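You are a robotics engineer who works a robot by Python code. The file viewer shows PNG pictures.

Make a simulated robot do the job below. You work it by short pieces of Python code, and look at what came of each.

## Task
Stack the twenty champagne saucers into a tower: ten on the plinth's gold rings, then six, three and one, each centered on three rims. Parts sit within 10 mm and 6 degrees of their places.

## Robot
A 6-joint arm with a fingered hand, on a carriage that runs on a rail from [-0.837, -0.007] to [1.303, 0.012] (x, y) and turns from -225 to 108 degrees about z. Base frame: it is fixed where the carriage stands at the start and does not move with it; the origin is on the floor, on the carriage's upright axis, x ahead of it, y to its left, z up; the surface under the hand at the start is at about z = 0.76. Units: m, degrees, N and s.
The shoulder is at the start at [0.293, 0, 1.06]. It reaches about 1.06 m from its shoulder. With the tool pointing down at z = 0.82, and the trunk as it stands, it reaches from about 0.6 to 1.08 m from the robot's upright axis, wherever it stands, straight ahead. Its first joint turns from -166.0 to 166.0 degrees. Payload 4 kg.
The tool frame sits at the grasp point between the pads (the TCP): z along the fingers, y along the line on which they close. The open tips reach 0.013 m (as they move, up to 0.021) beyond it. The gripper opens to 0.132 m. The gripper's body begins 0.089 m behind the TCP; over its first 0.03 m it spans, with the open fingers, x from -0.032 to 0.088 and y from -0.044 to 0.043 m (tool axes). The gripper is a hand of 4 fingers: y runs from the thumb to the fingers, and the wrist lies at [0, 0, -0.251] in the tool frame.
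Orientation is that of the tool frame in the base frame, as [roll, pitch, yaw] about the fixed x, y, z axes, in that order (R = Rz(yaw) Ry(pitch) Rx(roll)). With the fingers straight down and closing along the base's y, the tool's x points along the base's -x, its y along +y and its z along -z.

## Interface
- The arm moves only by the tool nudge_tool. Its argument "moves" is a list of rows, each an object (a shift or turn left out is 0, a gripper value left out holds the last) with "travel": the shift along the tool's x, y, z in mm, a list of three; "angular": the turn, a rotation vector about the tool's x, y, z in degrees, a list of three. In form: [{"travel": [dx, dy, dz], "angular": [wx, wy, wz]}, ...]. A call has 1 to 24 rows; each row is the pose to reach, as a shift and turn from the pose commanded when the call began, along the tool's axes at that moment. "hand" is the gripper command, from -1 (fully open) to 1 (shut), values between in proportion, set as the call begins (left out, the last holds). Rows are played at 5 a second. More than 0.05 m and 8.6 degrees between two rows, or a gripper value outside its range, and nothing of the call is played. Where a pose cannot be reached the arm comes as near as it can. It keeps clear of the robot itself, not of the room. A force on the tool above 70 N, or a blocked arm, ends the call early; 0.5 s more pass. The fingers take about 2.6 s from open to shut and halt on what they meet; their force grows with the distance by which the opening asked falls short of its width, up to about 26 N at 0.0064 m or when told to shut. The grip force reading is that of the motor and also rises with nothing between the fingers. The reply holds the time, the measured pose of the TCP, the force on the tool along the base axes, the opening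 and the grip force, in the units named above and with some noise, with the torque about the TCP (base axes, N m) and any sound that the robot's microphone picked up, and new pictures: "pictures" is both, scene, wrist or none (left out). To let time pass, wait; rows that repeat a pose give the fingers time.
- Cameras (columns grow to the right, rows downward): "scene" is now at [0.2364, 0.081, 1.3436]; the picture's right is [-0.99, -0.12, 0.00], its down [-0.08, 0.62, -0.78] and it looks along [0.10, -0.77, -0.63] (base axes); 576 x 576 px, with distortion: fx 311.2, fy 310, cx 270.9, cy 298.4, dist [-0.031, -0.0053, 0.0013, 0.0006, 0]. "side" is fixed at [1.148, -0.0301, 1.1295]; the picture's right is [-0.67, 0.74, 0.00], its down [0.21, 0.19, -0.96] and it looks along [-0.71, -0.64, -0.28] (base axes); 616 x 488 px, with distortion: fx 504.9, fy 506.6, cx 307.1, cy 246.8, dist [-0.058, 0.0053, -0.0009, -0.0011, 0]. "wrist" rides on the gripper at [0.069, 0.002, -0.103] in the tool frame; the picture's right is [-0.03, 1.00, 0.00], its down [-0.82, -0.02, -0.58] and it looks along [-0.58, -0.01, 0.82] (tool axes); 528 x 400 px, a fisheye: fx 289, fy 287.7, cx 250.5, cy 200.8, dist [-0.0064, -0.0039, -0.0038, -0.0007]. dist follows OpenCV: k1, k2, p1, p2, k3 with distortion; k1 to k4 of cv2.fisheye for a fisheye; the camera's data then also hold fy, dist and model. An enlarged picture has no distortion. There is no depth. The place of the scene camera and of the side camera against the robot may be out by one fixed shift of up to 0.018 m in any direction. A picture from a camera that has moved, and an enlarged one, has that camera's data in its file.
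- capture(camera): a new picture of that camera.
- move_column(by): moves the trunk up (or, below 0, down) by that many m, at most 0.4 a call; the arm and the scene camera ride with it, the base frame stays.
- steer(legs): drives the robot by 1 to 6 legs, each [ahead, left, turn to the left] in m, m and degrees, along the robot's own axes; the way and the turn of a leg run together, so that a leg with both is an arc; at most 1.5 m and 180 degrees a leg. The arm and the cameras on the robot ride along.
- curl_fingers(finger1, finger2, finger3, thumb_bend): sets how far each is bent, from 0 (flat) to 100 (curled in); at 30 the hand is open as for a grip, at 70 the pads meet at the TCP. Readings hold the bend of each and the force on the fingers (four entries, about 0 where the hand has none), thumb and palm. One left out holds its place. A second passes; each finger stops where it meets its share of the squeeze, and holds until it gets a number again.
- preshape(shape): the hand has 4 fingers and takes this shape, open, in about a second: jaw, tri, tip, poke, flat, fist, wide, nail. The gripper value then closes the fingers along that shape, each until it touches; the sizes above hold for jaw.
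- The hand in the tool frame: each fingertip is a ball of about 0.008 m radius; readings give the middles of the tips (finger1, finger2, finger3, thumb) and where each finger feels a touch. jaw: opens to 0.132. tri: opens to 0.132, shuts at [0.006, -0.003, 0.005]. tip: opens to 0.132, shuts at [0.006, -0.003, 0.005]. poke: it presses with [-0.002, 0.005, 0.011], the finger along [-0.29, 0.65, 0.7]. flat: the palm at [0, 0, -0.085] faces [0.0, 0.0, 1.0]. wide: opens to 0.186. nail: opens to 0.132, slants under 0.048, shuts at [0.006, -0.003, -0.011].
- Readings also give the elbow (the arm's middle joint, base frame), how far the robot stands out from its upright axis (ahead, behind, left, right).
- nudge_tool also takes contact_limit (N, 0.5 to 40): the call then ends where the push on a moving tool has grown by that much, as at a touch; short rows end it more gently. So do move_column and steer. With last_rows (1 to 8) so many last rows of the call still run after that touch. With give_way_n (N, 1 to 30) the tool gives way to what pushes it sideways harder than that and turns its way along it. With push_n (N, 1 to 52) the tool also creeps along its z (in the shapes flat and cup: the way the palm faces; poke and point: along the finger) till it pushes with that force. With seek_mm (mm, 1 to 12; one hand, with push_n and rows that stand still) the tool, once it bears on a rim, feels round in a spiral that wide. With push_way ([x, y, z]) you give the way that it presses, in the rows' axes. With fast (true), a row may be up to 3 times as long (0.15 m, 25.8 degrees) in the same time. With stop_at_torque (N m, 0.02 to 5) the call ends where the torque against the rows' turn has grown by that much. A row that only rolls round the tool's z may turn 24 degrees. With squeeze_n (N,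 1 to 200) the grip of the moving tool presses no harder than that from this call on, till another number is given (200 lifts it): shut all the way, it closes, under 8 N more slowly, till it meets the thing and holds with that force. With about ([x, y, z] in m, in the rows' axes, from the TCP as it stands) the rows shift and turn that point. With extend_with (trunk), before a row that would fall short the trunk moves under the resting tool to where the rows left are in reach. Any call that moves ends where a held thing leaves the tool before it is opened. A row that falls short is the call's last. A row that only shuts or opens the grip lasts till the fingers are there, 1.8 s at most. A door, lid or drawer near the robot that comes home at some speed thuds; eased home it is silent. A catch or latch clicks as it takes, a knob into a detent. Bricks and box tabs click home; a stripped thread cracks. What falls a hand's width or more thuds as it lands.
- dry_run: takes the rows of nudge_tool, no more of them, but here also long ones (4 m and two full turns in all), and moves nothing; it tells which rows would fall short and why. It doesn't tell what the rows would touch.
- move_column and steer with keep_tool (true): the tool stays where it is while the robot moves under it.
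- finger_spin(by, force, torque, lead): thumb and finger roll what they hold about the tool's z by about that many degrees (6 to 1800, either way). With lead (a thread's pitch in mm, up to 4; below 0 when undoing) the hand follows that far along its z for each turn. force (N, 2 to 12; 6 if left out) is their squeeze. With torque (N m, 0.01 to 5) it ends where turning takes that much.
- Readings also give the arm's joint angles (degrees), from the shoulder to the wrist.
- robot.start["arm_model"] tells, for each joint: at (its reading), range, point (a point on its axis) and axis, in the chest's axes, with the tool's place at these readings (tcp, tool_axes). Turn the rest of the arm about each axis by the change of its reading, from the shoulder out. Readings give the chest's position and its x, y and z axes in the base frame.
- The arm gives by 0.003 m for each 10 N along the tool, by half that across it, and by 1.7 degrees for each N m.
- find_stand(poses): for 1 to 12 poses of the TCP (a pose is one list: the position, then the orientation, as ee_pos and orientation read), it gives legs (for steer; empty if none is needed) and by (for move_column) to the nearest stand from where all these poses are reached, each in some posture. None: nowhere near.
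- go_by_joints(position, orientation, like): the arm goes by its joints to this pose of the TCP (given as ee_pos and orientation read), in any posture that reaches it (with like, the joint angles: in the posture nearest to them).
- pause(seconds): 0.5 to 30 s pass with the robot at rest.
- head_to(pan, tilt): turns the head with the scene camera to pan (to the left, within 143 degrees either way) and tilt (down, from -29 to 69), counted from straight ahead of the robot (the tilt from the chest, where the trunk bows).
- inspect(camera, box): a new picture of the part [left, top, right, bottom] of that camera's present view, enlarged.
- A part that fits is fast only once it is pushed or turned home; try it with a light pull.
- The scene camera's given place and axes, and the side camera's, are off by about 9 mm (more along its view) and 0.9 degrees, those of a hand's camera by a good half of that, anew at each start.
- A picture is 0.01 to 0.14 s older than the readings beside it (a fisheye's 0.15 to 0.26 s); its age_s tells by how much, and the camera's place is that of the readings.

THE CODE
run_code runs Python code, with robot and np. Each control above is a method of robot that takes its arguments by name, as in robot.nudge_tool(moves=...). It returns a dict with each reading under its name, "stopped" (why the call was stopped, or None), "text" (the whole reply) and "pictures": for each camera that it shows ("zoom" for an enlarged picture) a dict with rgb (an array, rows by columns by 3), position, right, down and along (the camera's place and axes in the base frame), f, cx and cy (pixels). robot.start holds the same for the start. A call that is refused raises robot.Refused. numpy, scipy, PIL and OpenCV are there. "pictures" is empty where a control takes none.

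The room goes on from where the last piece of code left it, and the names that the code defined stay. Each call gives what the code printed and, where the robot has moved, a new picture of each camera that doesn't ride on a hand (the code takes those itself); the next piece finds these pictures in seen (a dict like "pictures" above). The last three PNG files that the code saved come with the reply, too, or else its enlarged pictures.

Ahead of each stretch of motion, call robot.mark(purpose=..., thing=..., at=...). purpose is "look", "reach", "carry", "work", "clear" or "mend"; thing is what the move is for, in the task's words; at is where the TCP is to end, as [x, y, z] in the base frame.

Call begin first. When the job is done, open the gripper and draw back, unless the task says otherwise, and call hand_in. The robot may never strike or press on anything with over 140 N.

Request:
begin()

```text
The code runs in /workdir/runs/start0.
time_s: 0.0
ee_pos: [0.3761, -0.4915, 1.0723]
orientation: [-180.0, 0.1, -179.9]
wrist_force: [-0.2, 0.4, -0.4]
moment: [-0.02, -0.03, 0.02]
grip_width: 0.1321
grip_force: 0.1
shape: jaw
bend: [30.0, 30.0, 30.0, 30.0]
finger forces: [0.0, 0.0, 0.0, 0.0, 0.1, 0.1]
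fingertips: [[0.0179, 0.0746, 0.0058], [-0.0178, 0.0742, 0.0051], [-0.0178, -0.0742, 0.0054], [0.0184, -0.074, 0.005]]
joint angles: [80.4, 14.7, 0.0, 102.6, 0.0, 62.7, -170.4]
elbow: [0.3159, -0.1448, 1.4619]
trunk travel left (down, up): [-0.375, 0.253]
robot x, y, heading: [0.0009, 0.0027, 0.1]
stands out: [1.534, 1.068, 0.238, 0.575]
chest position: [0.2922, -0.0002, 1.0606]
chest axes: [[1.0, 0.0, 0.0], [0.0, 1.0, 0.0], [0.0, 0.0, 1.0]]
head pan, tilt: [-83.0, 38.7]
at 0 s; pictures: scene, side
```

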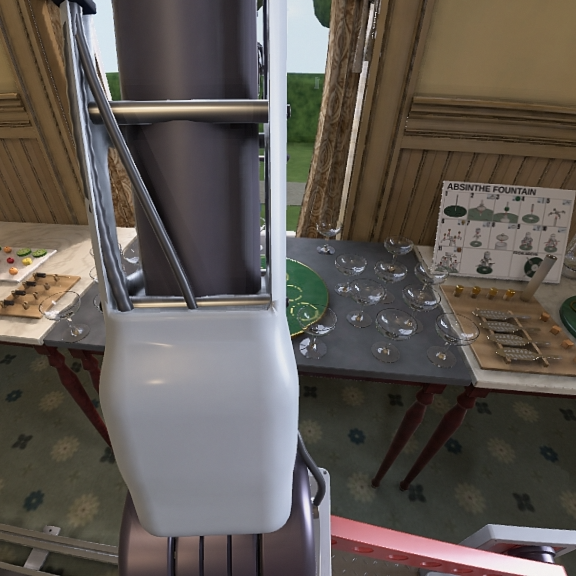

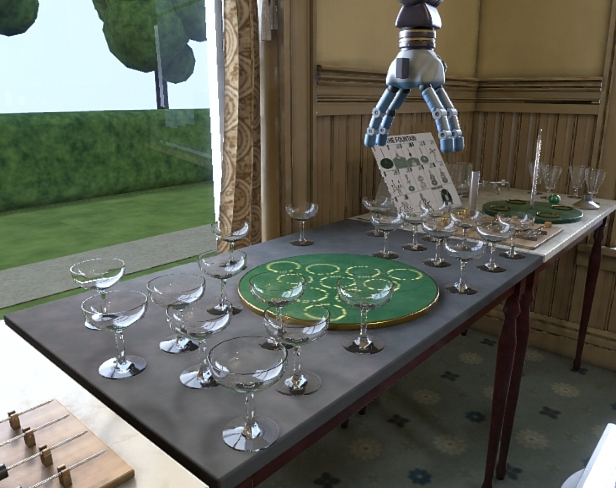

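```python
import json
from PIL import Image
s=robot.start
for k,v in s.items():
    if k!='pictures': print(k, v)
for c,p in s['pictures'].items():
    print(c,{k:v for k,v in p.items() if k!='rgb'})
w=robot.capture(camera='wrist')
print(w['text'])
p=w['pictures']['wrist']
print({k:v for k,v in p.items() if k!='rgb'})
Image.fromarray(p['rgb']).resize((1056,800),Image.LANCZOS).save('w.png')
```

```text
stopped None
text time_s: 0.0
ee_pos: [0.3761, -0.4915, 1.0723]
orientation: [-180.0, 0.1, -179.9]
wrist_force: [-0.2, 0.4, -0.4]
moment: [-0.02, -0.03, 0.02]
grip_width: 0.1321
grip_force: 0.1
shape: jaw
bend: [30.0, 30.0, 30.0, 30.0]
finger forces: [0.0, 0.0, 0.0, 0.0, 0.1, 0.1]
fingertips: [[0.0179, 0.0746, 0.0058], [-0.0178, 0.0742, 0.0051], [-0.0178, -0.0742, 0.0054], [0.0184, -0.074, 0.005]]
joint angles: [80.4, 14.7, 0.0, 102.6, 0.0, 62.7, -170.4]
elbow: [0.3159, -0.1448, 1.4619]
trunk travel left (down, up): [-0.375, 0.253]
robot x, y, heading: [0.0009, 0.0027, 0.1]
stands out: [1.534, 1.068, 0.238, 0.575]
chest position: [0.2922, -0.0002, 1.0606]
chest axes: [[1.0, 0.0, 0.0], [0.0, 1.0, 0.0], [0.0, 0.0, 1.0]]
head pan, tilt: [-83.0, 38.7]
time_s 0.0
ee_pos [0.3761, -0.4915, 1.0723]
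orientation [-180.0, 0.1, -179.9]
wrist_force [-0.2, 0.4, -0.4]
moment [-0.02, -0.03, 0.02]
grip_width 0.1321
grip_force 0.1
shape jaw
bend [30.0, 30.0, 30.0, 30.0]
finger forces [0.0, 0.0, 0.0, 0.0, 0.1, 0.1]
fingertips [[0.0179, 0.0746, 0.0058], [-0.0178, 0.0742, 0.0051], [-0.0178, -0.0742, 0.0054], [0.0184, -0.074, 0.005]]
joint angles [80.4, 14.7, 0.0, 102.6, 0.0, 62.7, -170.4]
elbow [0.3159, -0.1448, 1.4619]
trunk travel left (down, up) [-0.375, 0.253]
robot x, y, heading [0.0009, 0.0027, 0.1]
stands out [1.534, 1.068, 0.238, 0.575]
chest position [0.2922, -0.0002, 1.0606]
chest axes [[1.0, 0.0, 0.0], [0.0, 1.0, 0.0], [0.0, 0.0, 1.0]]
head pan, tilt [-83.0, 38.7]
arm_model {'at': [80.43, 14.68, 0.0, 102.61, 0.0, 62.7, -170.44], 'range': [[-164.0, 164.0], [-84.0, 118.0], [0.0, 0.0], [2.0, 147.0], [-164.0, 164.0], [-115.0, 115.0], [-172.0, 172.0]], 'point': [[0.0, 0.0, -0.1625], [0.0, 0.0, 0.0], [0.0054, -0.0318, 0.123], [0.0243, -0.1442, 0.4], [0.0451, -0.2677, 0.3804], [0.0829, -0.4918, 0.2632], [0.0829, -0.4918, 0.1932]], 'axis': [[0.0, 0.0, -1.0], [0.9861, 0.1662, 0.0], [0.0, 0.0, 0.0], [0.9861, 0.1662, 0.0], [0.1477, -0.8763, -0.4586], [0.9861, 0.1662, 0.0], [0.0, -0.0001, -1.0]], 'slides': [False, False, False, False, False, False, False], 'tcp': [0.0829, -0.4918, 0.0118], 'tool_axes': [[-1.0, -0.0001, 0.0], [-0.0001, 1.0, -0.0001], [0.0, -0.0001, -1.0]]}
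scene {'position': array([0.2364, 0.081 , 1.3436]), 'right': array([-0.9925, -0.1226,  0.    ]), 'down': array([-0.0767,  0.6208, -0.7802]), 'along': array([ 0.0956, -0.7743, -0.6255]), 'f': 311.2, 'cx': 270.9, 'cy': 298.4, 'fy': 310.0, 'dist': array([-0.031 , -0.0053,  0.0013,  0.0006,  0.    ]), 'model': 'radial', 'age_s': 0.073}
wrist {'position': array([ 0.3082, -0.4898,  1.1737]), 'right': array([ 2.460e-02,  9.997e-01, -9.000e-04]), 'down': array([ 0.8162, -0.0196,  0.5774]), 'along': array([ 0.5772, -0.0149, -0.8164]), 'f': 289.0, 'cx': 250.5, 'cy': 200.8, 'fy': 287.7, 'dist': array([-0.0064, -0.0039, -0.0038, -0.0007]), 'model': 'fisheye', 'age_s': 0.235}
side {'position': array([ 1.148 , -0.0301,  1.1295]), 'right': array([-0.669 ,  0.7432,  0.    ]), 'down': array([ 0.2113,  0.1902, -0.9587]), 'along': array([-0.7126, -0.6414, -0.2843]), 'f': 504.9, 'cx': 307.1, 'cy': 246.8, 'fy': 506.6, 'dist': array([-0.058 ,  0.0053, -0.0009, -0.0011,  0.    ]), 'model': 'radial', 'age_s': 0.095}
taken
{'position': array([ 0.3082, -0.4898,  1.1737]), 'right': array([ 2.460e-02,  9.997e-01, -9.000e-04]), 'down': array([ 0.8162, -0.0196,  0.5774]), 'along': array([ 0.5772, -0.0149, -0.8164]), 'f': 289.0, 'cx': 250.5, 'cy': 200.8, 'fy': 287.7, 'dist': array([-0.0064, -0.0039, -0.0038, -0.0007]), 'model': 'fisheye', 'age_s': 0.235}
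at 0 s; pictures: w.png
```

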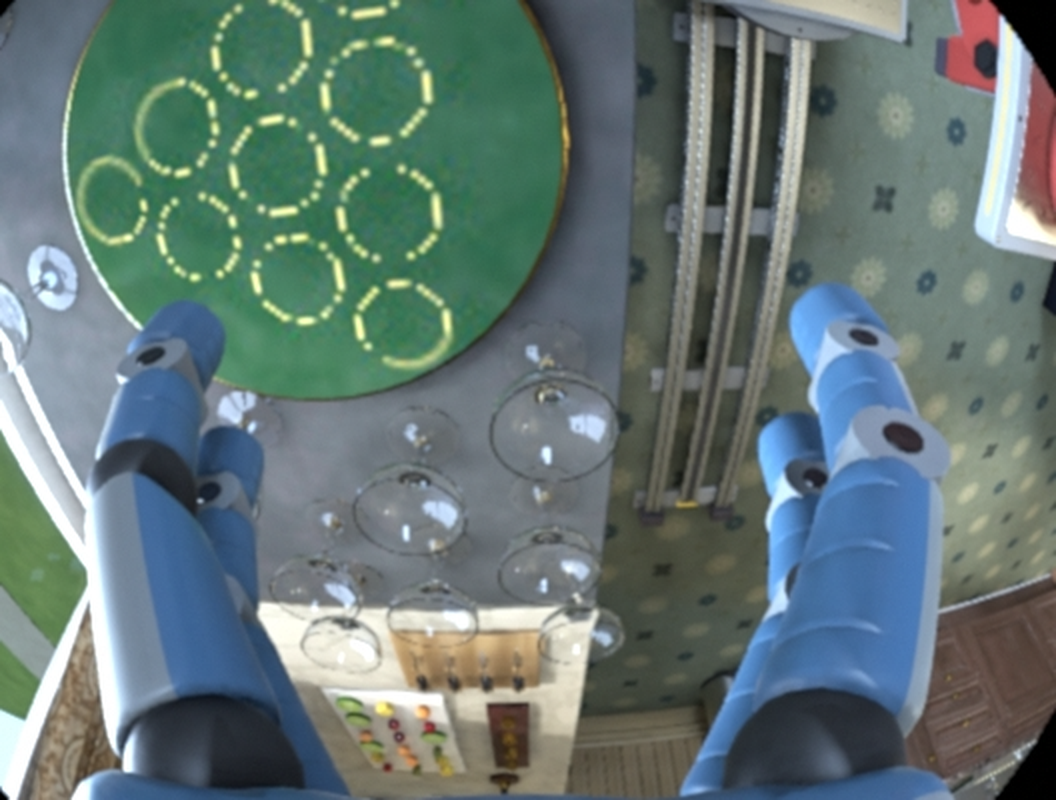

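```python
import cv2, pickle
def save(p,name,scale=1):
    im=Image.fromarray(p['rgb'])
    if scale!=1: im=im.resize((int(im.width*scale),int(im.height*scale)),Image.LANCZOS)
    im.save(name)
def meta(p): return {k:v for k,v in p.items() if k!='rgb'}
Z={}
def zoom(cam,box,name):
    r=robot.inspect(camera=cam,box=box)
    p=r['pictures']['zoom']; Z[name]=p
    save(p,name+'.png'); print(name,p['rgb'].shape,meta(p))
    return p
zoom('side',[50,230,350,470],'s1')
zoom('side',[200,170,560,380],'s2')
zoom('scene',[270,200,500,400],'c1')
```

```text
s1 (488, 616, 3) {'position': array([ 1.148 , -0.0301,  1.1295]), 'right': array([-0.669 ,  0.7432,  0.    ]), 'down': array([ 0.2113,  0.1902, -0.9587]), 'along': array([-0.7126, -0.6414, -0.2843]), 'f': 1002.8, 'cx': 526.5, 'cy': 33.4, 'age_s': 0.095}
s2 (488, 616, 3) {'position': array([ 1.148 , -0.0301,  1.1295]), 'right': array([-0.669 ,  0.7432,  0.    ]), 'down': array([ 0.2113,  0.1902, -0.9587]), 'along': array([-0.7126, -0.6414, -0.2843]), 'f': 849.5, 'cx': 181.2, 'cy': 195.0, 'age_s': 0.095}
c1 (576, 576, 3) {'position': array([0.2364, 0.081 , 1.3436]), 'right': array([-0.9925, -0.1226,  0.    ]), 'down': array([-0.0767,  0.6208, -0.7802]), 'along': array([ 0.0956, -0.7743, -0.6255]), 'f': 761.4, 'cx': 2.2, 'cy': 284.7, 'age_s': 0.073}
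at 0 s; pictures: s1.png, s2.png, c1.png
```

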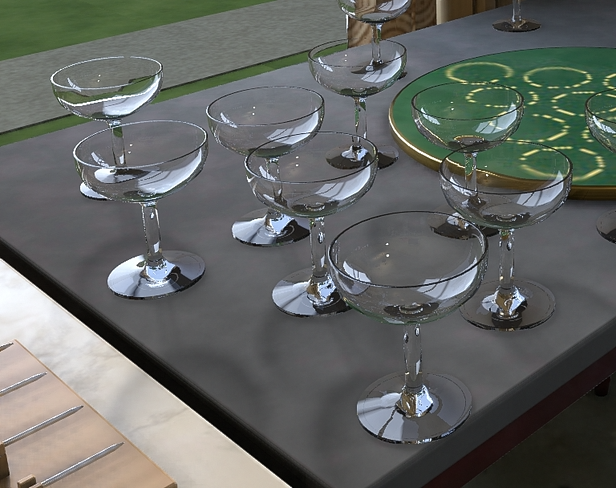

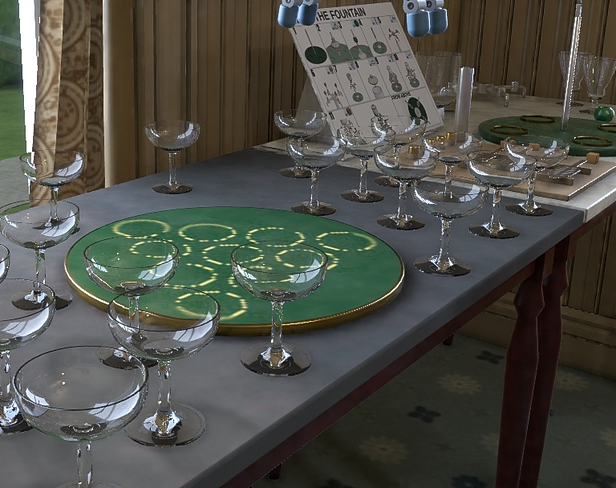

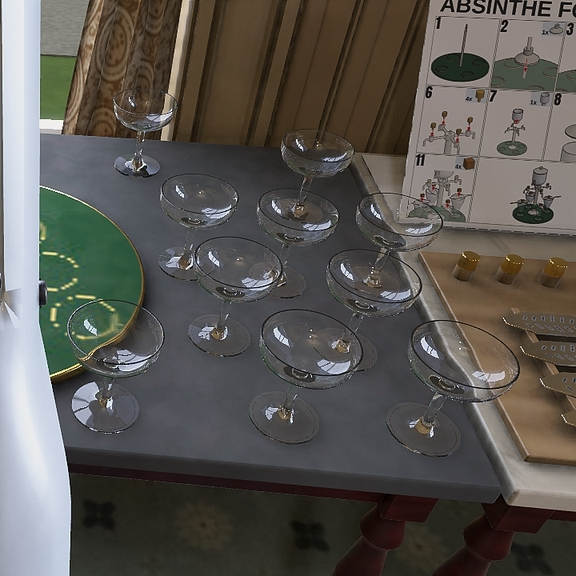

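```python
from scipy.spatial.transform import Rotation as Rot
from scipy.optimize import least_squares
def camR(p): 
    M=np.array([p['right'],p['down'],p['along']],float)
    u,_,vt=np.linalg.svd(M); return u@vt   # rows: cam axes in base
def proj_c(p,Xc):
    Xc=np.atleast_2d(Xc)
    fx=p['f']; fy=p.get('fy',fx); m=p.get('model')
    if m=='fisheye':
        r=np.hypot(Xc[:,0],Xc[:,1]); th=np.arctan2(r,Xc[:,2]); k=p['dist']
        td=th*(1+k[0]*th**2+k[1]*th**4+k[2]*th**6+k[3]*th**8)
        s=td/np.maximum(r,1e-12)
        return np.c_[fx*Xc[:,0]*s+p['cx'],fy*Xc[:,1]*s+p['cy']]
    x=Xc[:,0]/Xc[:,2]; y=Xc[:,1]/Xc[:,2]
    if m=='radial':
        k1,k2,p1,p2,k3=p['dist']; r2=x*x+y*y; d=1+k1*r2+k2*r2**2+k3*r2**3
        x,y=x*d+2*p1*x*y+p2*(r2+2*x*x), y*d+p1*(r2+2*y*y)+2*p2*x*y
    return np.c_[fx*x+p['cx'],fy*y+p['cy']]
def proj(p,X):
    X=np.atleast_2d(np.array(X,float))
    return proj_c(p,(X-p['position'])@camR(p).T)
def ray(p,uv):
    uv=np.atleast_2d(np.array(uv,float)); fx=p['f']; fy=p.get('fy',fx); m=p.get('model')
    K=np.array([[fx,0,p['cx']],[0,fy,p['cy']],[0,0,1.]])
    if m=='fisheye':
        a=(uv-[p['cx'],p['cy']])/[fx,fy]; td=np.linalg.norm(a,axis=1); th=td.copy(); k=p['dist']
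        for _ in range(20): th=td/(1+k[0]*th**2+k[1]*th**4+k[2]*th**6+k[3]*th**8)
        d=np.c_[a/np.maximum(td,1e-12)[:,None]*np.sin(th)[:,None],np.cos(th)]
    else:
        if m=='radial': a=cv2.undistortPoints(uv.reshape(-1,1,2),K,np.array(p['dist'])).reshape(-1,2)
        else: a=(uv-[p['cx'],p['cy']])/[fx,fy]
        d=np.c_[a,np.ones(len(a))]; d/=np.linalg.norm(d,axis=1)[:,None]
    return d@camR(p)
def onz(p,uv,z):
    d=ray(p,uv); t=(z-p['position'][2])/d[:,2]; return p['position']+d*t[:,None]
np.set_printoptions(precision=4,suppress=True,linewidth=160)
W0=w['pictures']['wrist']
feetA=[(414,408),(507,304),(315,292),(156,274),(272,226),(120,184),(463,222),(362,157),(378,72)]
print(onz(Z['s1'],feetA,0.763))
print(onz(Z['s2'],[(276,360),(172,188),(443,267),(494,231),(529,209),(400,222),(314,208),(362,196),(299,172)],0.763))
print(onz(Z['c1'],[(105,406),(284,416),(423,429),(219,334),(345,350),(278,280),(185,263),(137,165)],0.763))
rings=np.array([(262,45),(377,91),(177,127),(278,166),(390,213),(112,200),(199,236),(298,278),(403,324)])/2
print(onz(W0,rings,0.775))
zoom('side',[230,240,445,340],'s3')
zoom('side',[195,320,305,465],'s4')
zoom('wrist',[20,0,300,210],'w1')
```

```text
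[[ 0.8293 -0.403   0.763 ]
 [ 0.7143 -0.4381  0.763 ]
 [ 0.7915 -0.5466  0.763 ]
 [ 0.8525 -0.6503  0.763 ]
 [ 0.7551 -0.6509  0.763 ]
 [ 0.7974 -0.8124  0.763 ]
 [ 0.6507 -0.545   0.763 ]
 [ 0.6228 -0.7039  0.763 ]
 [ 0.4573 -0.8792  0.763 ]]
[[ 0.5668 -0.4363  0.763 ]
 [ 0.2104 -0.8933  0.763 ]
 [ 0.2448 -0.4274  0.763 ]
 [ 0.0765 -0.4358  0.763 ]
 [-0.0525 -0.438   0.763 ]
 [ 0.1255 -0.547   0.763 ]
 [ 0.1502 -0.6704  0.763 ]
 [ 0.0505 -0.6503  0.763 ]
 [-0.0026 -0.8011  0.763 ]]
[[ 0.1972 -0.4548  0.763 ]
 [ 0.0188 -0.4634  0.763 ]
 [-0.1145 -0.4628  0.763 ]
 [ 0.0716 -0.5795  0.763 ]
 [-0.0636 -0.5699  0.763 ]
 [-0.01   -0.6884  0.763 ]
 [ 0.1012 -0.7096  0.763 ]
 [ 0.1579 -0.9508  0.763 ]]
[[ 0.2871 -0.6527  0.775 ]
 [ 0.3326 -0.5737  0.775 ]
 [ 0.3347 -0.7304  0.775 ]
 [ 0.3785 -0.6518  0.775 ]
 [ 0.4224 -0.5723  0.775 ]
 [ 0.3811 -0.808   0.775 ]
 [ 0.4248 -0.7298  0.775 ]
 [ 0.4688 -0.651   0.775 ]
 [ 0.5135 -0.5719  0.775 ]]
s3 (488, 616, 3) {'position': array([ 1.148 , -0.0301,  1.1295]), 'right': array([-0.669 ,  0.7432,  0.    ]), 'down': array([ 0.2113,  0.1902, -0.9587]), 'along': array([-0.7126, -0.6414, -0.2843]), 'f': 1437.7, 'cx': 220.2, 'cy': 120.1, 'age_s': 0.095}
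s4 (488, 616, 3) {'position': array([ 1.148 , -0.0301,  1.1295]), 'right': array([-0.669 ,  0.7432,  0.    ]), 'down': array([ 0.2113,  0.1902, -0.9587]), 'along': array([-0.7126, -0.6414, -0.2843]), 'f': 1667.3, 'cx': 498.8, 'cy': -241.3, 'age_s': 0.095}
w1 (528, 528, 3) {'position': array([ 0.3082, -0.4898,  1.1737]), 'right': array([ 0.0246,  0.9997, -0.0009]), 'down': array([ 0.8162, -0.0196,  0.5774]), 'along': array([ 0.5772, -0.0149, -0.8164]), 'f': 325.1, 'cx': 459.5, 'cy': 458.3, 'age_s': 0.235}
at 0 s; pictures: s3.png, s4.png, w1.png
```

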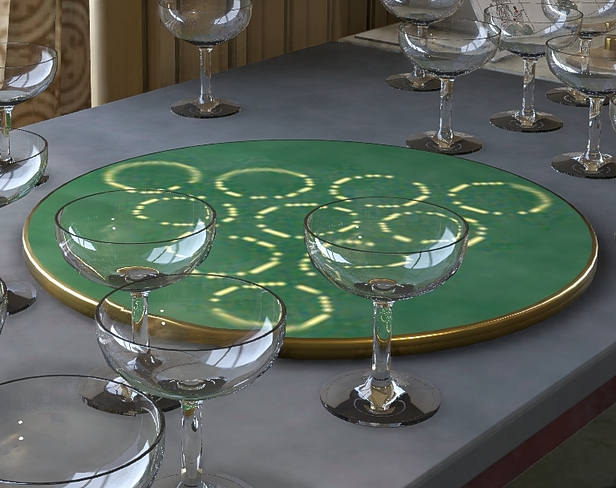

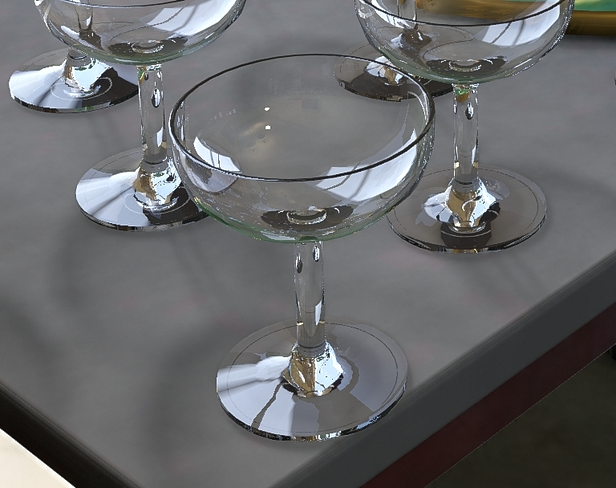

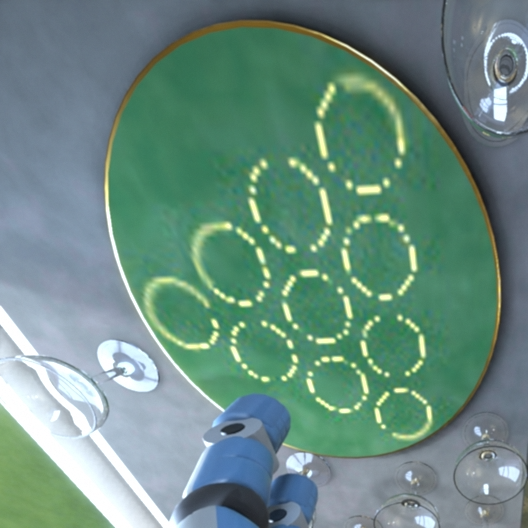

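```python
zoom('side',[350,50,480,160],'hand')
zoom('wrist',[235,165,325,255],'w2')
zoom('scene',[365,300,430,370],'c2')
```

```text
hand (488, 616, 3) {'position': array([ 1.148 , -0.0301,  1.1295]), 'right': array([-0.669 ,  0.7432,  0.    ]), 'down': array([ 0.2113,  0.1902, -0.9587]), 'along': array([-0.7126, -0.6414, -0.2843]), 'f': 2187.6, 'cx': -166.1, 'cy': 862.9, 'age_s': 0.095}
w2 (528, 528, 3) {'position': array([ 0.3082, -0.4898,  1.1737]), 'right': array([ 0.0246,  0.9997, -0.0009]), 'down': array([ 0.8162, -0.0196,  0.5774]), 'along': array([ 0.5772, -0.0149, -0.8164]), 'f': 1632.2, 'cx': 90.3, 'cy': 208.9, 'age_s': 0.235}
c2 (576, 576, 3) {'position': array([0.2364, 0.081 , 1.3436]), 'right': array([-0.9925, -0.1226,  0.    ]), 'down': array([-0.0767,  0.6208, -0.7802]), 'along': array([ 0.0956, -0.7743, -0.6255]), 'f': 2527.1, 'cx': -747.0, 'cy': -12.6, 'age_s': 0.073}
at 0 s; pictures: hand.png, w2.png, c2.png
```

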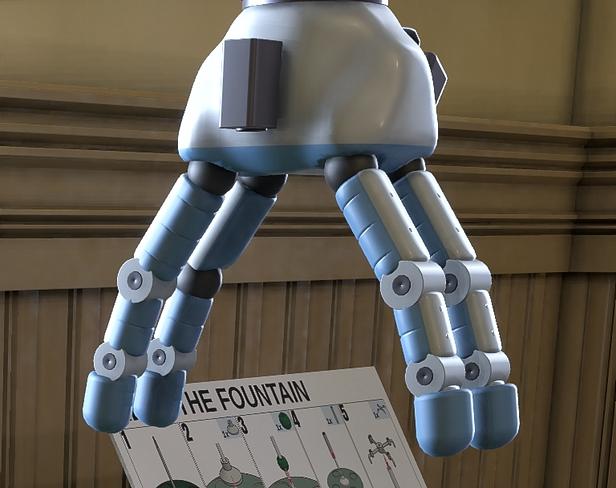

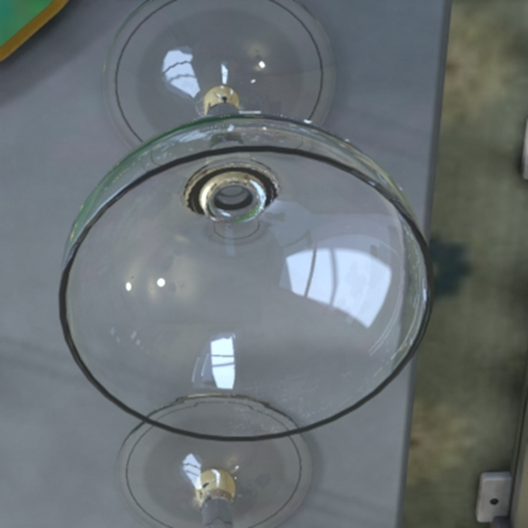

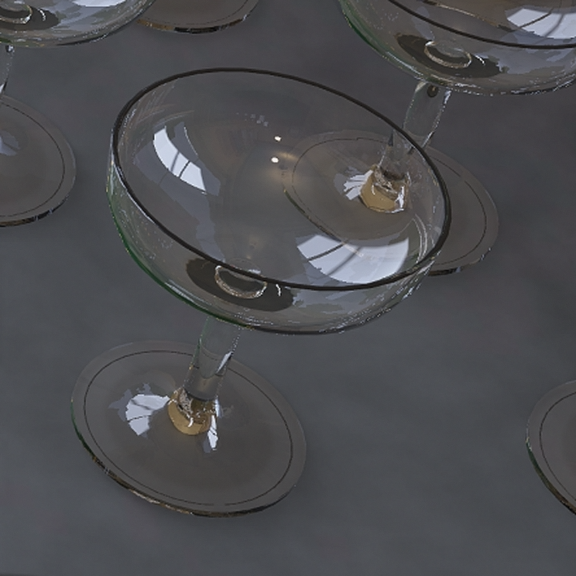

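```python
G0={'A1':(0.81,-0.42),'A2':(0.70,-0.45),'A3':(0.77,-0.56),'A4':(0.83,-0.66),'A5':(0.73,-0.66),'A6':(0.77,-0.83),'A7':(0.63,-0.56),'A8':(0.60,-0.72),'A9':(0.43,-0.9),'A10':(0.55,-0.45),
'B1':(0.2,-0.45),'B2':(0.02,-0.46),'B3':(-0.11,-0.46),'B4':(0.07,-0.58),'B5':(-0.06,-0.57),'B6':(-0.01,-0.69),'B7':(0.10,-0.71),'B8':(0.16,-0.95),'B9':(-0.11,-0.7),'B10':(-0.04,-0.84)}
names=list(G0)
S0=robot.start['pictures']
W2=dict(W0) 
obs=[] # (camname,pic,kind,id,uv,sigma)
def add(cam,p,kind,i,uv,s=2): obs.append((cam,p,kind,i,np.array(uv,float),s))
for n,f,r in [('A1',(414,408),(408,250)),('A2',(507,304),(506,168)),('A3',(315,292),(312,158)),('A4',(156,274),(141,146)),('A5',(272,226),(265,107)),('A6',(120,184),(107,74)),('A7',(463,222),(468,101)),('A8',(362,157),(357,54)),('A9',(378,72),None)]:
    add('side',Z['s1'],'foot',n,f,3)
    if r: add('side',Z['s1'],'rim',n,r,3)
for n,f,r in [('A10',(276,360),(279,259)),('B8',(172,188),(172,127)),('B1',(443,267),(449,188)),('B2',(494,231),(501,160)),('B3',(529,209),(536,144)),('B4',(400,222),(405,155)),('B7',(314,208),(316,144)),('B6',(362,196),None),('B10',(299,172),(300,116))]:
    add('side',Z['s2'],'foot',n,f,2)
    if r: add('side',Z['s2'],'rim',n,r,3)
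for n,f,r in [('B1',(105,406),(116,339)),('B2',(284,416),(312,347)),('B3',(423,429),(465,360)),('B4',(219,334),(239,265)),('B5',(345,350),(374,279)),('B6',(278,280),(298,213)),('B7',(185,263),(199,199)),('B8',(137,165),(145,105)),('B9',None,(399,218)),('B10',None,(317,148))]:
    if f: add('scene',Z['c1'],'foot',n,f,3)
    add('scene',Z['c1'],'rim',n,r,3)
for n,f,r in [('A10',(548,354),(554,426)),('A2',(545,496),(549,574)),('A7',(422,435),(410,515)),('A1',None,(582,636)),('A3',None,(433,616)),('A5',(333,520),(316,591)),('A4',None,(341,645)),('A8',(247,417),None),('A9',(52,277),None)]:
    if f: add('wrist',W0,'foot',n,np.array(f)/2-0.25,1)
    if r: add('wrist',W0,'rim',n,np.array(r)/2-0.25,1.5)
add('wrist',Z['w1'],'rim','B1',(520,25),30); add('wrist',Z['w1'],'foot','B1',(505,68),15)
# ring lattice
LAT={}
for row,(n) in enumerate([1,2,3,4]):
    for k in range(n): LAT[(row,k)]=np.array([k-(n-1)/2,(row-2)*np.sqrt(3)/2])
for key,uv in zip([(2,0),(3,1),(1,0),(2,1),(3,2),(0,0),(1,1),(2,2),(3,3)],rings): add('wrist',W0,'ring',key,uv-0.25,0.7)
add('wrist',Z['w1'],'ring',(3,0),(361,130),3)
for key,uv in [((0,0),(152,175)),((1,0),(264,183)),((2,0),(380,190)),((3,0),(499,198)),((3,3),(270,305)),((1,1),(184,211))]: add('side',Z['s3'],'ring',key,uv,2)
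tcp0=np.array([0.3751,-0.4920,1.0724])
for off,uv in [((0.018,0.074),(443,436)),((-0.018,0.074),(494,428)),((0.018,-0.074),(108,413)),((-0.018,-0.074),(158,409))]:
    add('side',Z['hand'],'pt',tcp0+[off[0],off[1],-0.005],uv,3)
cams=['side','scene','wrist']
def corr(p,c):
    q=dict(p); Rm=camR(p)@Rot.from_rotvec(c[3:]).as_matrix().T
    q['position']=p['position']+c[:3]; q['right'],q['down'],q['along']=Rm; return q
def ringxy(P,key,d=None):
    a=P['ang']; c,s_=np.cos(a),np.sin(a); v=LAT[key]*(d or P['d'])
    return np.array([P['cx']+c*v[0]-s_*v[1],P['cy']+s_*v[0]+c*v[1]])
def unpack(x):
    P=dict(C={c:x[6*i:6*i+6] for i,c in enumerate(cams)})
    P['zt'],P['H'],P['hp'],P['cx'],P['cy'],P['ang'],P['d']=x[18:25]
    P['G']={n:x[25+2*i:27+2*i] for i,n in enumerate(names)}
    return P
def res(x):
    P=unpack(x); r=[]
    for cam,p,kind,i,uv,s_ in obs:
        X={'foot':lambda:[*P['G'][i],P['zt']+0.002],'rim':lambda:[*P['G'][i],P['zt']+P['H']],'ring':lambda:[*ringxy(P,i),P['zt']+P['hp']],'pt':lambda:i}[kind]()
        r+=list((proj(corr(p,P['C'][cam]),X)[0]-uv)/s_)
    for c,(a,b) in zip(cams,[(0.012,0.012),(0.012,0.012),(0.004,0.007)]):
        r+=list(P['C'][c][:3]/a)+list(P['C'][c][3:]/b)
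    r.append((P['zt']-0.76)/0.01)
    return np.array(r)
x0=np.r_[np.zeros(18),0.76,0.11,0.012,0.378,-0.652,0,0.091,np.array([G0[n] for n in names]).ravel()]
o=least_squares(res,x0,loss='soft_l1'); P=unpack(o.x)
print(o.cost,len(o.fun))
for k,v in P.items():
    if isinstance(v,dict):
        for a,b in v.items(): print(a,b)
    else: print(k,v)
for ob,r in zip(obs,o.fun[:2*len(obs)].reshape(-1,2)):
    if np.abs(r).max()>1.8: print(ob[0],ob[2],ob[3],r)
```

```text
21.308870893003682 193
side [-0.0073 -0.01    0.0062 -0.0035  0.0099  0.0034]
scene [ 0.0108 -0.0113  0.007   0.0089  0.0073  0.0027]
wrist [-0.0021  0.0012  0.0016 -0.0001  0.0025 -0.0009]
zt 0.7672270292792183
H 0.10101725524707621
hp 0.014015541361707875
cx 0.3737915921407562
cy -0.6490168298151016
ang 0.011575106428486526
d 0.0897332740074234
A1 [ 0.8149 -0.4213]
A2 [ 0.7002 -0.457 ]
A3 [ 0.7744 -0.5667]
A4 [ 0.839 -0.673]
A5 [ 0.7381 -0.6761]
A6 [ 0.7825 -0.84  ]
A7 [ 0.6269 -0.5686]
A8 [ 0.6018 -0.7346]
A9 [ 0.4362 -0.9134]
A10 [ 0.5443 -0.4585]
B1 [ 0.2051 -0.4551]
B2 [ 0.0272 -0.4662]
B3 [-0.1067 -0.4683]
B4 [ 0.0801 -0.5805]
B5 [-0.0543 -0.5744]
B6 [ 0.0009 -0.6887]
B7 [ 0.1107 -0.7058]
B8 [ 0.1683 -0.94  ]
B9 [-0.1103 -0.6931]
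B10 [-0.0499 -0.8444]
wrist foot A2 [-0.1843 -2.0839]
wrist ring (3, 0) [0.2477 2.6729]
at 0 s; pictures: none, as the robot has not moved
```

```python
from scipy.ndimage import gaussian_filter, map_coordinates
from scipy.optimize import minimize
SZ={'side':(616,488),'scene':(576,576),'wrist':(528,400)}
def circ(c,R,n=120,nrm=None):
    t=np.linspace(0,2*np.pi,n,endpoint=False)
    if nrm is None: a,b=np.array([1.,0,0]),np.array([0,1.,0])
    else:
        nrm=np.array(nrm,float)/np.linalg.norm(nrm); a=np.array([1.,0,0])-nrm*nrm[0]; a/=np.linalg.norm(a); b=np.cross(nrm,a)
    return np.array(c,float)+R*(np.cos(t)[:,None]*a+np.sin(t)[:,None]*b)
def zoom_on(cam,pfull,X,pad=1.25):
    uv=proj(pfull,X); lo=uv.min(0); hi=uv.max(0); c=(lo+hi)/2; h=(hi-lo)/2*pad+3
    Wd,Hh=SZ[cam]
    box=[int(max(0,c[0]-h[0])),int(max(0,c[1]-h[1])),int(min(Wd,c[0]+h[0]+1)),int(min(Hh,c[1]+h[1]+1))]
    if box[2]-box[0]<12 or box[3]-box[1]<12: return None
    return robot.inspect(camera=cam,box=box)['pictures']['zoom']
def normals(uv):
    t=np.roll(uv,-1,0)-np.roll(uv,1,0); t/=np.linalg.norm(t,axis=1)[:,None]; return np.c_[t[:,1],-t[:,0]]
def trace(q,c,R,rng=0.006,dz=0.006,nrm=None,n=120,sign=1):
    # q: corrected picture; returns ridge points of the dark rim line near circle (c,R)
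    g=np.log(q['rgb'].astype(float).mean(2)+12)
    c=np.array(c,float); dist=np.linalg.norm(c-q['position']); pxm=q['f']/((c-q['position'])@camR(q)[2])
    wd=max(1.0,0.0006*pxm)
    def hess(sig): return [gaussian_filter(g,sig,order=o)*sig**2 for o in [(0,2),(1,1),(2,0)]]
    def resp(Hs,uv,nn):
        co=[uv[...,1],uv[...,0]]
        a,b,d=[map_coordinates(h,co,order=1,cval=0) for h in Hs]
        return sign*(a*nn[...,0]**2+2*b*nn[...,0]*nn[...,1]+d*nn[...,1]**2)
    H1=hess(wd*1.5); H0=hess(wd)
    uv0=proj(q,circ(c,R,n,nrm)); nn=normals(uv0); m=uv0.mean(0)
    step=max(1.0,wd*1.0); k=int(rng*pxm/step)+1
    sh=np.stack(np.meshgrid(np.arange(-k,k+1),np.arange(-k,k+1)),-1).reshape(-1,2)*step
    best=(-9,None,None)
    for sc in np.linspace(0.95,1.05,7):
        U=(m+(uv0-m)*sc)[None,::2]+sh[:,None]
        s_=np.clip(resp(H1,U,nn[None,::2]),-0.02,0.08).mean(1); j=s_.argmax()
        if s_[j]>best[0]: best=(s_[j],sh[j],sc)
    def U_(v): return m+v[:2]+(uv0-m)@np.array([[1+v[2]/100,v[4]/100],[v[4]/100,1+v[3]/100]])
    v=np.r_[best[1],(best[2]-1)*100,(best[2]-1)*100,0]
    for Hs in (H1,H0):
        f=lambda v:-np.clip(resp(Hs,U_(v),nn),-0.02,0.12).mean()
        v=minimize(f,v,method='Nelder-Mead',options=dict(initial_simplex=v+np.r_[np.zeros((1,5)),np.eye(5)*1.0],xatol=0.05,fatol=1e-5,maxfev=400)).x
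    U=U_(v); off=np.linspace(-2*wd,2*wd,17)
    Rr=resp(H0,U[:,None]+off[None,:,None]*nn[:,None],nn[:,None]); j=Rr.argmax(1); val=Rr.max(1)
    ok=(j>0)&(j<16)&(val>0.025)&(U[:,0]>3)&(U[:,1]>3)&(U[:,0]<g.shape[1]-4)&(U[:,1]<g.shape[0]-4)
    pts=(U+off[j][:,None]*nn)[ok]
    return pts,ok.mean()
def sheet(items,name,cols=5,sz=300):
    ims=[]
    for p,pts,txt in items:
        im=p['rgb'].copy()
        for u in pts: cv2.circle(im,(int(round(u[0])),int(round(u[1]))),2,(255,0,0),-1)
        s_=sz/max(im.shape[:2]); im=cv2.resize(im,None,fx=s_,fy=s_,interpolation=cv2.INTER_AREA)
        o_=np.zeros((sz,sz,3),np.uint8); o_[:im.shape[0],:im.shape[1]]=im[:sz,:sz]
        cv2.putText(o_,txt,(3,16),0,0.55,(255,255,0),2); ims.append(o_)
    while len(ims)%cols: ims.append(np.zeros((sz,sz,3),np.uint8))
    Image.fromarray(np.vstack([np.hstack(ims[i:i+cols]) for i in range(0,len(ims),cols)])).save(name)
RIM0=[]
for cam,full,lst in [('side',S0['side'],names),('scene',S0['scene'],[n for n in names if n[0]=='B']+['A1']),('wrist',W0,['A1','A2','A3','A4','A5','A7','A10','A9','B1'])]:
    items=[]
    for n in lst:
        c=[*P['G'][n],P['zt']+P['H']]
        p=zoom_on(cam,corr(full,P['C'][cam]),circ(c,0.044))
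        if p is None: continue
        pts,fr=trace(corr(p,P['C'][cam]),c,0.0425)
        RIM0.append((cam,p,n,pts,fr)); items.append((p,pts,f'{n} {fr:.2f}'))
    sheet(items,f'r_{cam}.png')
```

```text
at 0 s; pictures: r_side.png, r_scene.png, r_wrist.png
```

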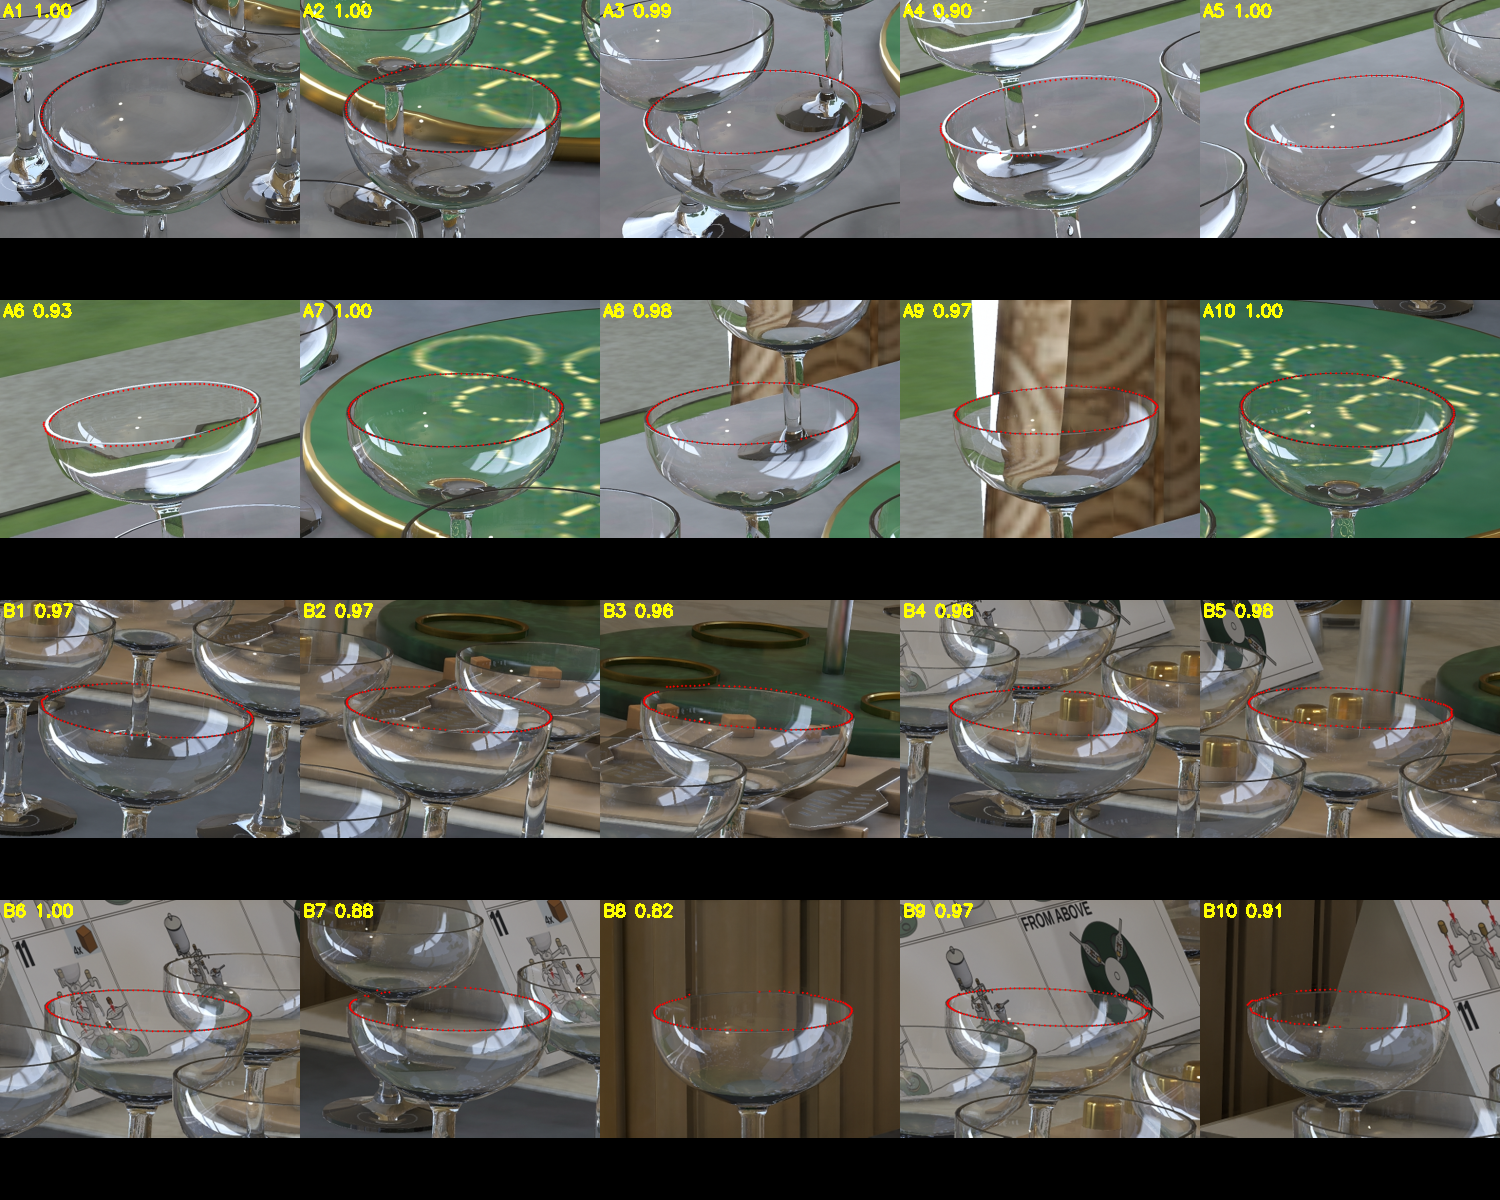

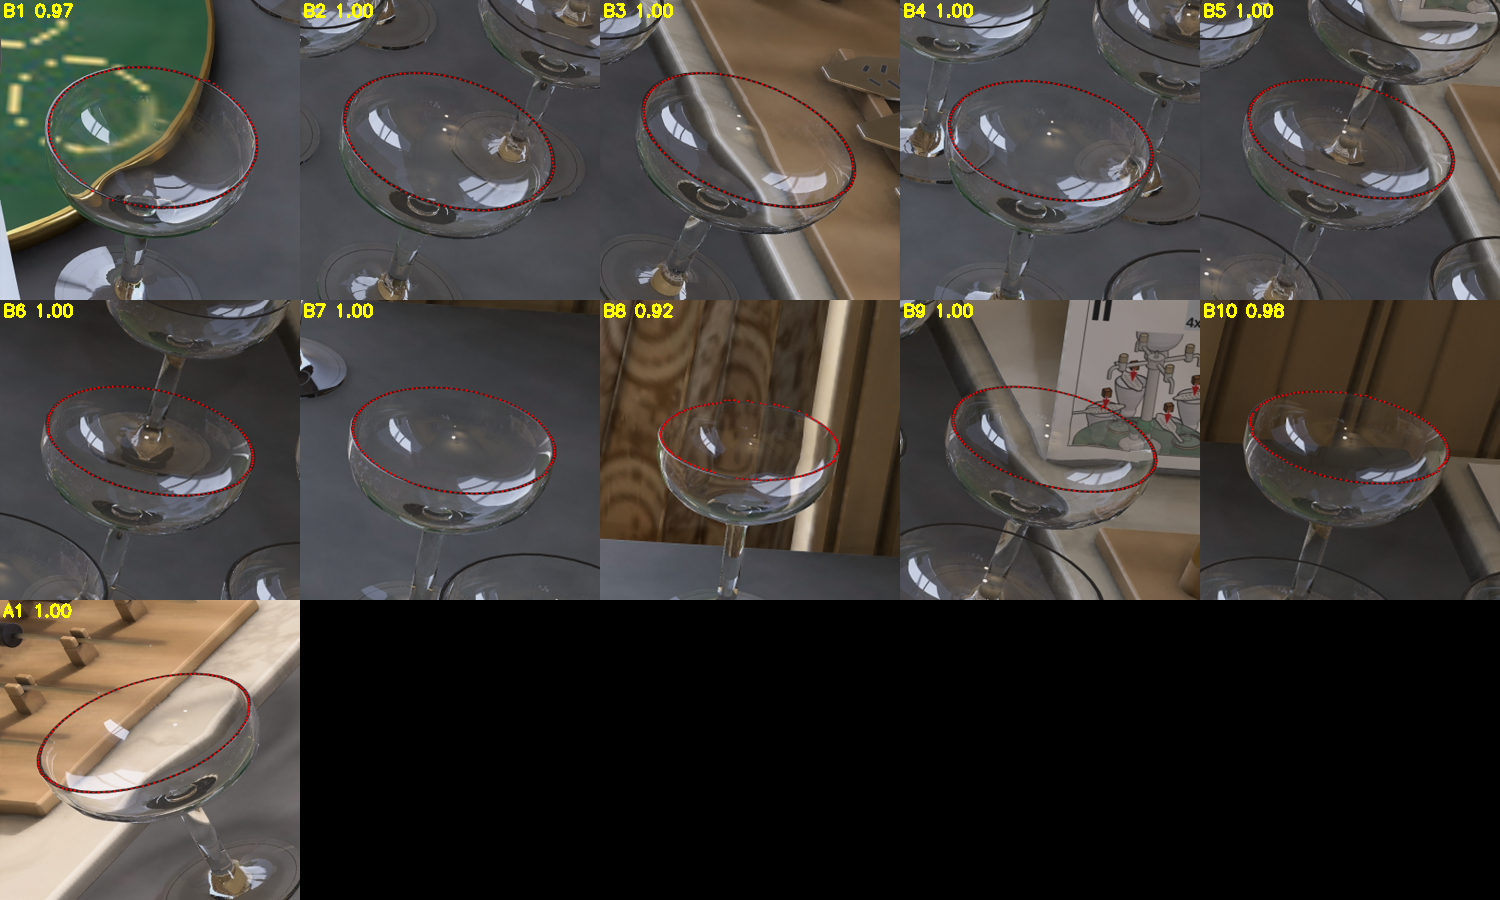

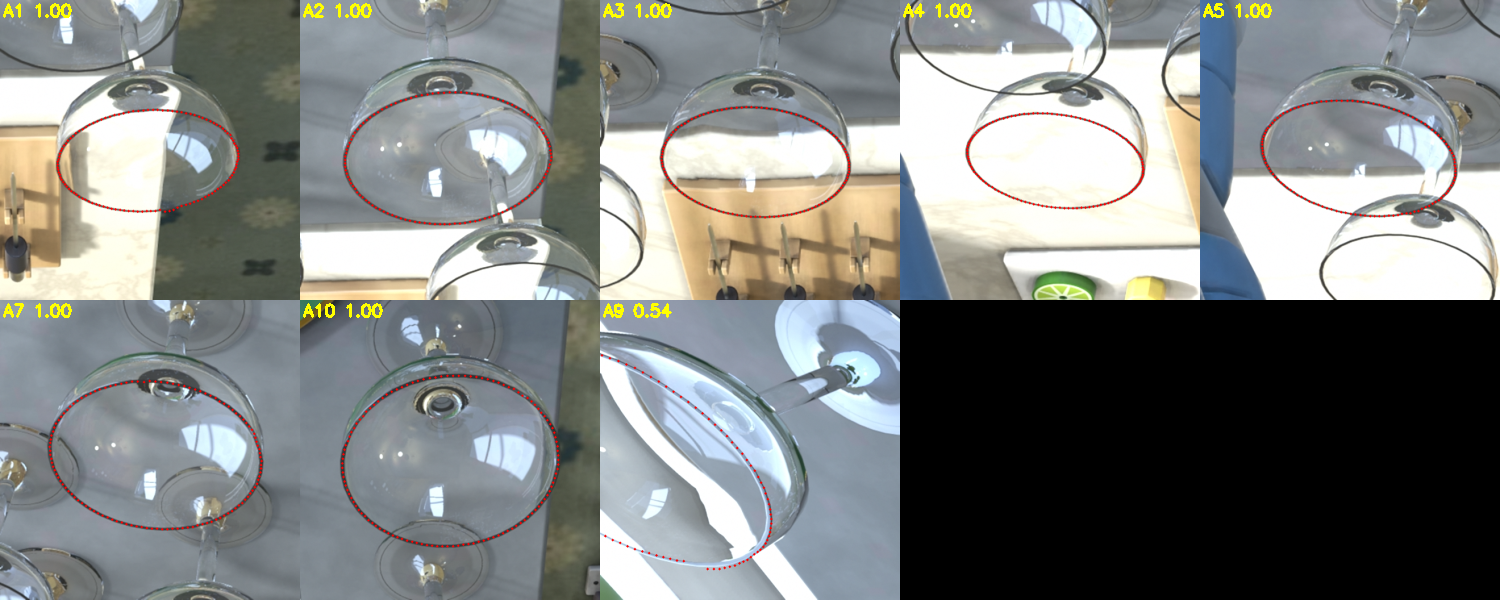

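```python
def rimres(o_,d,c,R):
    t=(c[2]-o_[2])/d[:,2]; p=o_+d*t[:,None]; v=p[:,:2]-c[:2]; r=np.linalg.norm(v,axis=1); u=v/r[:,None]
    tg=np.c_[-u[:,1],u[:,0],np.zeros(len(u))]; n=np.cross(d,tg); n/=np.linalg.norm(n,axis=1)[:,None]
    return (r-R)*np.abs((n[:,:2]*u).sum(1))
RR=[]
for cam,p,n,pts,fr in RIM0:
    if (cam,n) in [('side','A4'),('side','A6'),('wrist','A9')]:
        pts,fr=trace(corr(p,P['C'][cam]),[*P['G'][n],P['zt']+P['H']],0.0425,sign=-1); print(cam,n,fr)
    RR.append((cam,p['position'],ray(p,pts[::3]),n))
obs1=[o_ for o_ in obs if o_[2]!='rim' and not(o_[1] is Z['w1'] and o_[2]=='foot')]
def res2(x):
    P=unpack(x[:-1]); R=x[-1]; r=[]
    Rm={c:Rot.from_rotvec(P['C'][c][3:]).as_matrix() for c in cams}
    for cam,o_,d,n in RR:
        r.append(rimres(o_+P['C'][cam][:3],d@Rm[cam].T,np.array([*P['G'][n],P['zt']+P['H']]),R)/0.0004)
    for cam,p,kind,i,uv,s_ in obs1:
        X={'foot':lambda:[*P['G'][i],P['zt']+0.002],'ring':lambda:[*ringxy(P,i),P['zt']+P['hp']],'pt':lambda:i}[kind]()
        r.append((proj(corr(p,P['C'][cam]),X)[0]-uv)/s_)
    for c,(a,b) in zip(cams,[(0.012,0.012),(0.012,0.012),(0.004,0.007)]):
        r+=[P['C'][c][:3]/a,P['C'][c][3:]/b]
    r.append([(P['zt']-0.76)/0.01])
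    return np.concatenate(r)
o2=least_squares(res2,np.r_[o.x,0.0425],loss='soft_l1',x_scale=0.001); P=unpack(o2.x[:-1]); P['R']=o2.x[-1]
def show(P):
    for k,v in P.items():
        if isinstance(v,dict):
            for a,b in v.items(): print(a,b)
        else: print(k,round(float(v),5))
show(P); print(o2.cost,len(o2.fun))
i=0
for cam,o_,d,n in RR:
    e=o2.fun[i:i+len(d)]*0.4; i+=len(d); print(cam,n,'%.2f'%np.sqrt((e**2).mean()),end='; ')
cov=np.linalg.inv(o2.jac.T@o2.jac); print(np.sqrt(np.diag(cov))[:27])
```

```text
side A4 0.9833333333333333
side A6 0.9666666666666667
wrist A9 0.49166666666666664
side [-0.0291 -0.0153  0.0084 -0.0048  0.0041  0.0106]
scene [ 0.0229 -0.0293 -0.0125  0.0031  0.0115  0.0052]
wrist [ 0.0029  0.002  -0.0023 -0.0013  0.0074  0.0014]
zt 0.77554
H 0.10224
hp 0.01225
cx 0.37565
cy -0.64464
ang 0.0165
d 0.08731
A1 [ 0.8037 -0.4216]
A2 [ 0.6911 -0.457 ]
A3 [ 0.7652 -0.5619]
A4 [ 0.8304 -0.6657]
A5 [ 0.731  -0.6671]
A6 [ 0.7754 -0.8313]
A7 [ 0.6214 -0.5638]
A8 [ 0.6007 -0.7238]
A9 [ 0.4381 -0.9002]
A10 [ 0.5424 -0.4585]
B1 [ 0.2181 -0.455 ]
B2 [ 0.0488 -0.4654]
B3 [-0.0794 -0.4684]
B4 [ 0.0997 -0.5743]
B5 [-0.0297 -0.5707]
B6 [ 0.0236 -0.6804]
B7 [ 0.128  -0.6975]
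B8 [ 0.1838 -0.9235]
B9 [-0.0842 -0.6866]
B10 [-0.0259 -0.8325]
R 0.04181
199.91092787508722 1637
side A1 0.16; side A2 0.25; side A3 0.14; side A4 0.30; side A5 0.14; side A6 0.23; side A7 0.14; side A8 0.20; side A9 0.28; side A10 0.13; side B1 0.18; side B2 0.21; side B3 0.51; side B4 0.27; side B5 0.28; side B6 0.15; side B7 0.27; side B8 0.27; side B9 0.32; side B10 0.45; scene B1 0.27; scene B2 0.09; scene B3 0.16; scene B4 0.12; scene B5 0.10; scene B6 0.10; scene B7 0.12; scene B8 0.33; scene B9 0.12; scene B10 0.18; scene A1 0.12; wrist A1 0.21; wrist A2 0.12; wrist A3 0.11; wrist A4 0.20; wrist A5 0.14; wrist A7 0.13; wrist A10 0.13; wrist A9 0.29; [0.0089 0.0054 0.0009 0.0002 0.0002 0.0058 0.0057 0.0057 0.0029 0.0005 0.0005 0.0058 0.0046 0.0026 0.0013 0.0007 0.0006 0.0058 0.0035 0.0013 0.001  0.0044
 0.0037 0.0069 0.0011 0.0052 0.0034]
at 0 s; pictures: none, as the robot has not moved
```

```python
D0={(cam,n):np.linalg.norm(np.array([*unpack(o.x)['G'][n],0.868])-o_) for cam,o_,d,n in RR}
def res2(x):
    P=unpack(x[:-1]); R=x[-1]; r=[]
    Rm={c:Rot.from_rotvec(P['C'][c][3:]).as_matrix() for c in cams}
    for cam,o_,d,n in RR:
        oo=o_+P['C'][cam][:3]; c=np.array([*P['G'][n],P['zt']+P['H']])
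        r.append(rimres(oo,d@Rm[cam].T,c,R)/np.linalg.norm(c-oo)*D0[(cam,n)]/0.0006)
    for cam,p,kind,i,uv,s_ in obs1:
        X={'foot':lambda:[*P['G'][i],P['zt']+0.002],'ring':lambda:[*ringxy(P,i),P['zt']+P['hp']],'pt':lambda:i}[kind]()
        r.append((proj(corr(p,P['C'][cam]),X)[0]-uv)/s_)
    for c,(a,b) in zip(cams,[(0.010,0.010),(0.010,0.010),(0.003,0.006)]):
        r+=[P['C'][c][:3]/a,P['C'][c][3:]/b]
    r.append([(P['zt']-0.76)/0.01])
    return np.concatenate(r)
o2=least_squares(res2,np.r_[o.x,0.0425],loss='soft_l1',x_scale=0.001); P=unpack(o2.x[:-1]); P['R']=o2.x[-1]
show(P); print(o2.cost,len(o2.fun))
cov=np.linalg.inv(o2.jac.T@o2.jac); print(np.sqrt(np.diag(cov))[:27])
```

```text
side [-0.0062 -0.006   0.0103 -0.0047  0.0041  0.0064]
scene [ 0.0189 -0.0131 -0.0044  0.0033  0.0115  0.0011]
wrist [-0.0018  0.0006  0.0006 -0.0011  0.0071 -0.0024]
zt 0.76604
H 0.10541
hp 0.0126
cx 0.37246
cy -0.6511
ang 0.01249
d 0.09005
A1 [ 0.815  -0.4228]
A2 [ 0.6986 -0.4588]
A3 [ 0.7746 -0.5673]
A4 [ 0.8415 -0.6747]
A5 [ 0.7389 -0.6758]
A6 [ 0.784  -0.8453]
A7 [ 0.6263 -0.5688]
A8 [ 0.6042 -0.7337]
A9 [ 0.4357 -0.9149]
A10 [ 0.5452 -0.4598]
B1 [ 0.2106 -0.4547]
B2 [ 0.0358 -0.4647]
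B3 [-0.0965 -0.4674]
B4 [ 0.0878 -0.5773]
B5 [-0.0456 -0.573 ]
B6 [ 0.0089 -0.6864]
B7 [ 0.1166 -0.7046]
B8 [ 0.1732 -0.938 ]
B9 [-0.1023 -0.6924]
B10 [-0.0428 -0.8432]
R 0.04314
117.16592841352193 1637
[0.0073 0.0049 0.0009 0.0003 0.0003 0.0047 0.0042 0.0049 0.0025 0.0007 0.0007 0.0047 0.0031 0.0018 0.0012 0.0009 0.0009 0.0047 0.0029 0.0011 0.001  0.0031
 0.0026 0.0059 0.0009 0.0043 0.0027]
at 0 s; pictures: none, as the robot has not moved
```

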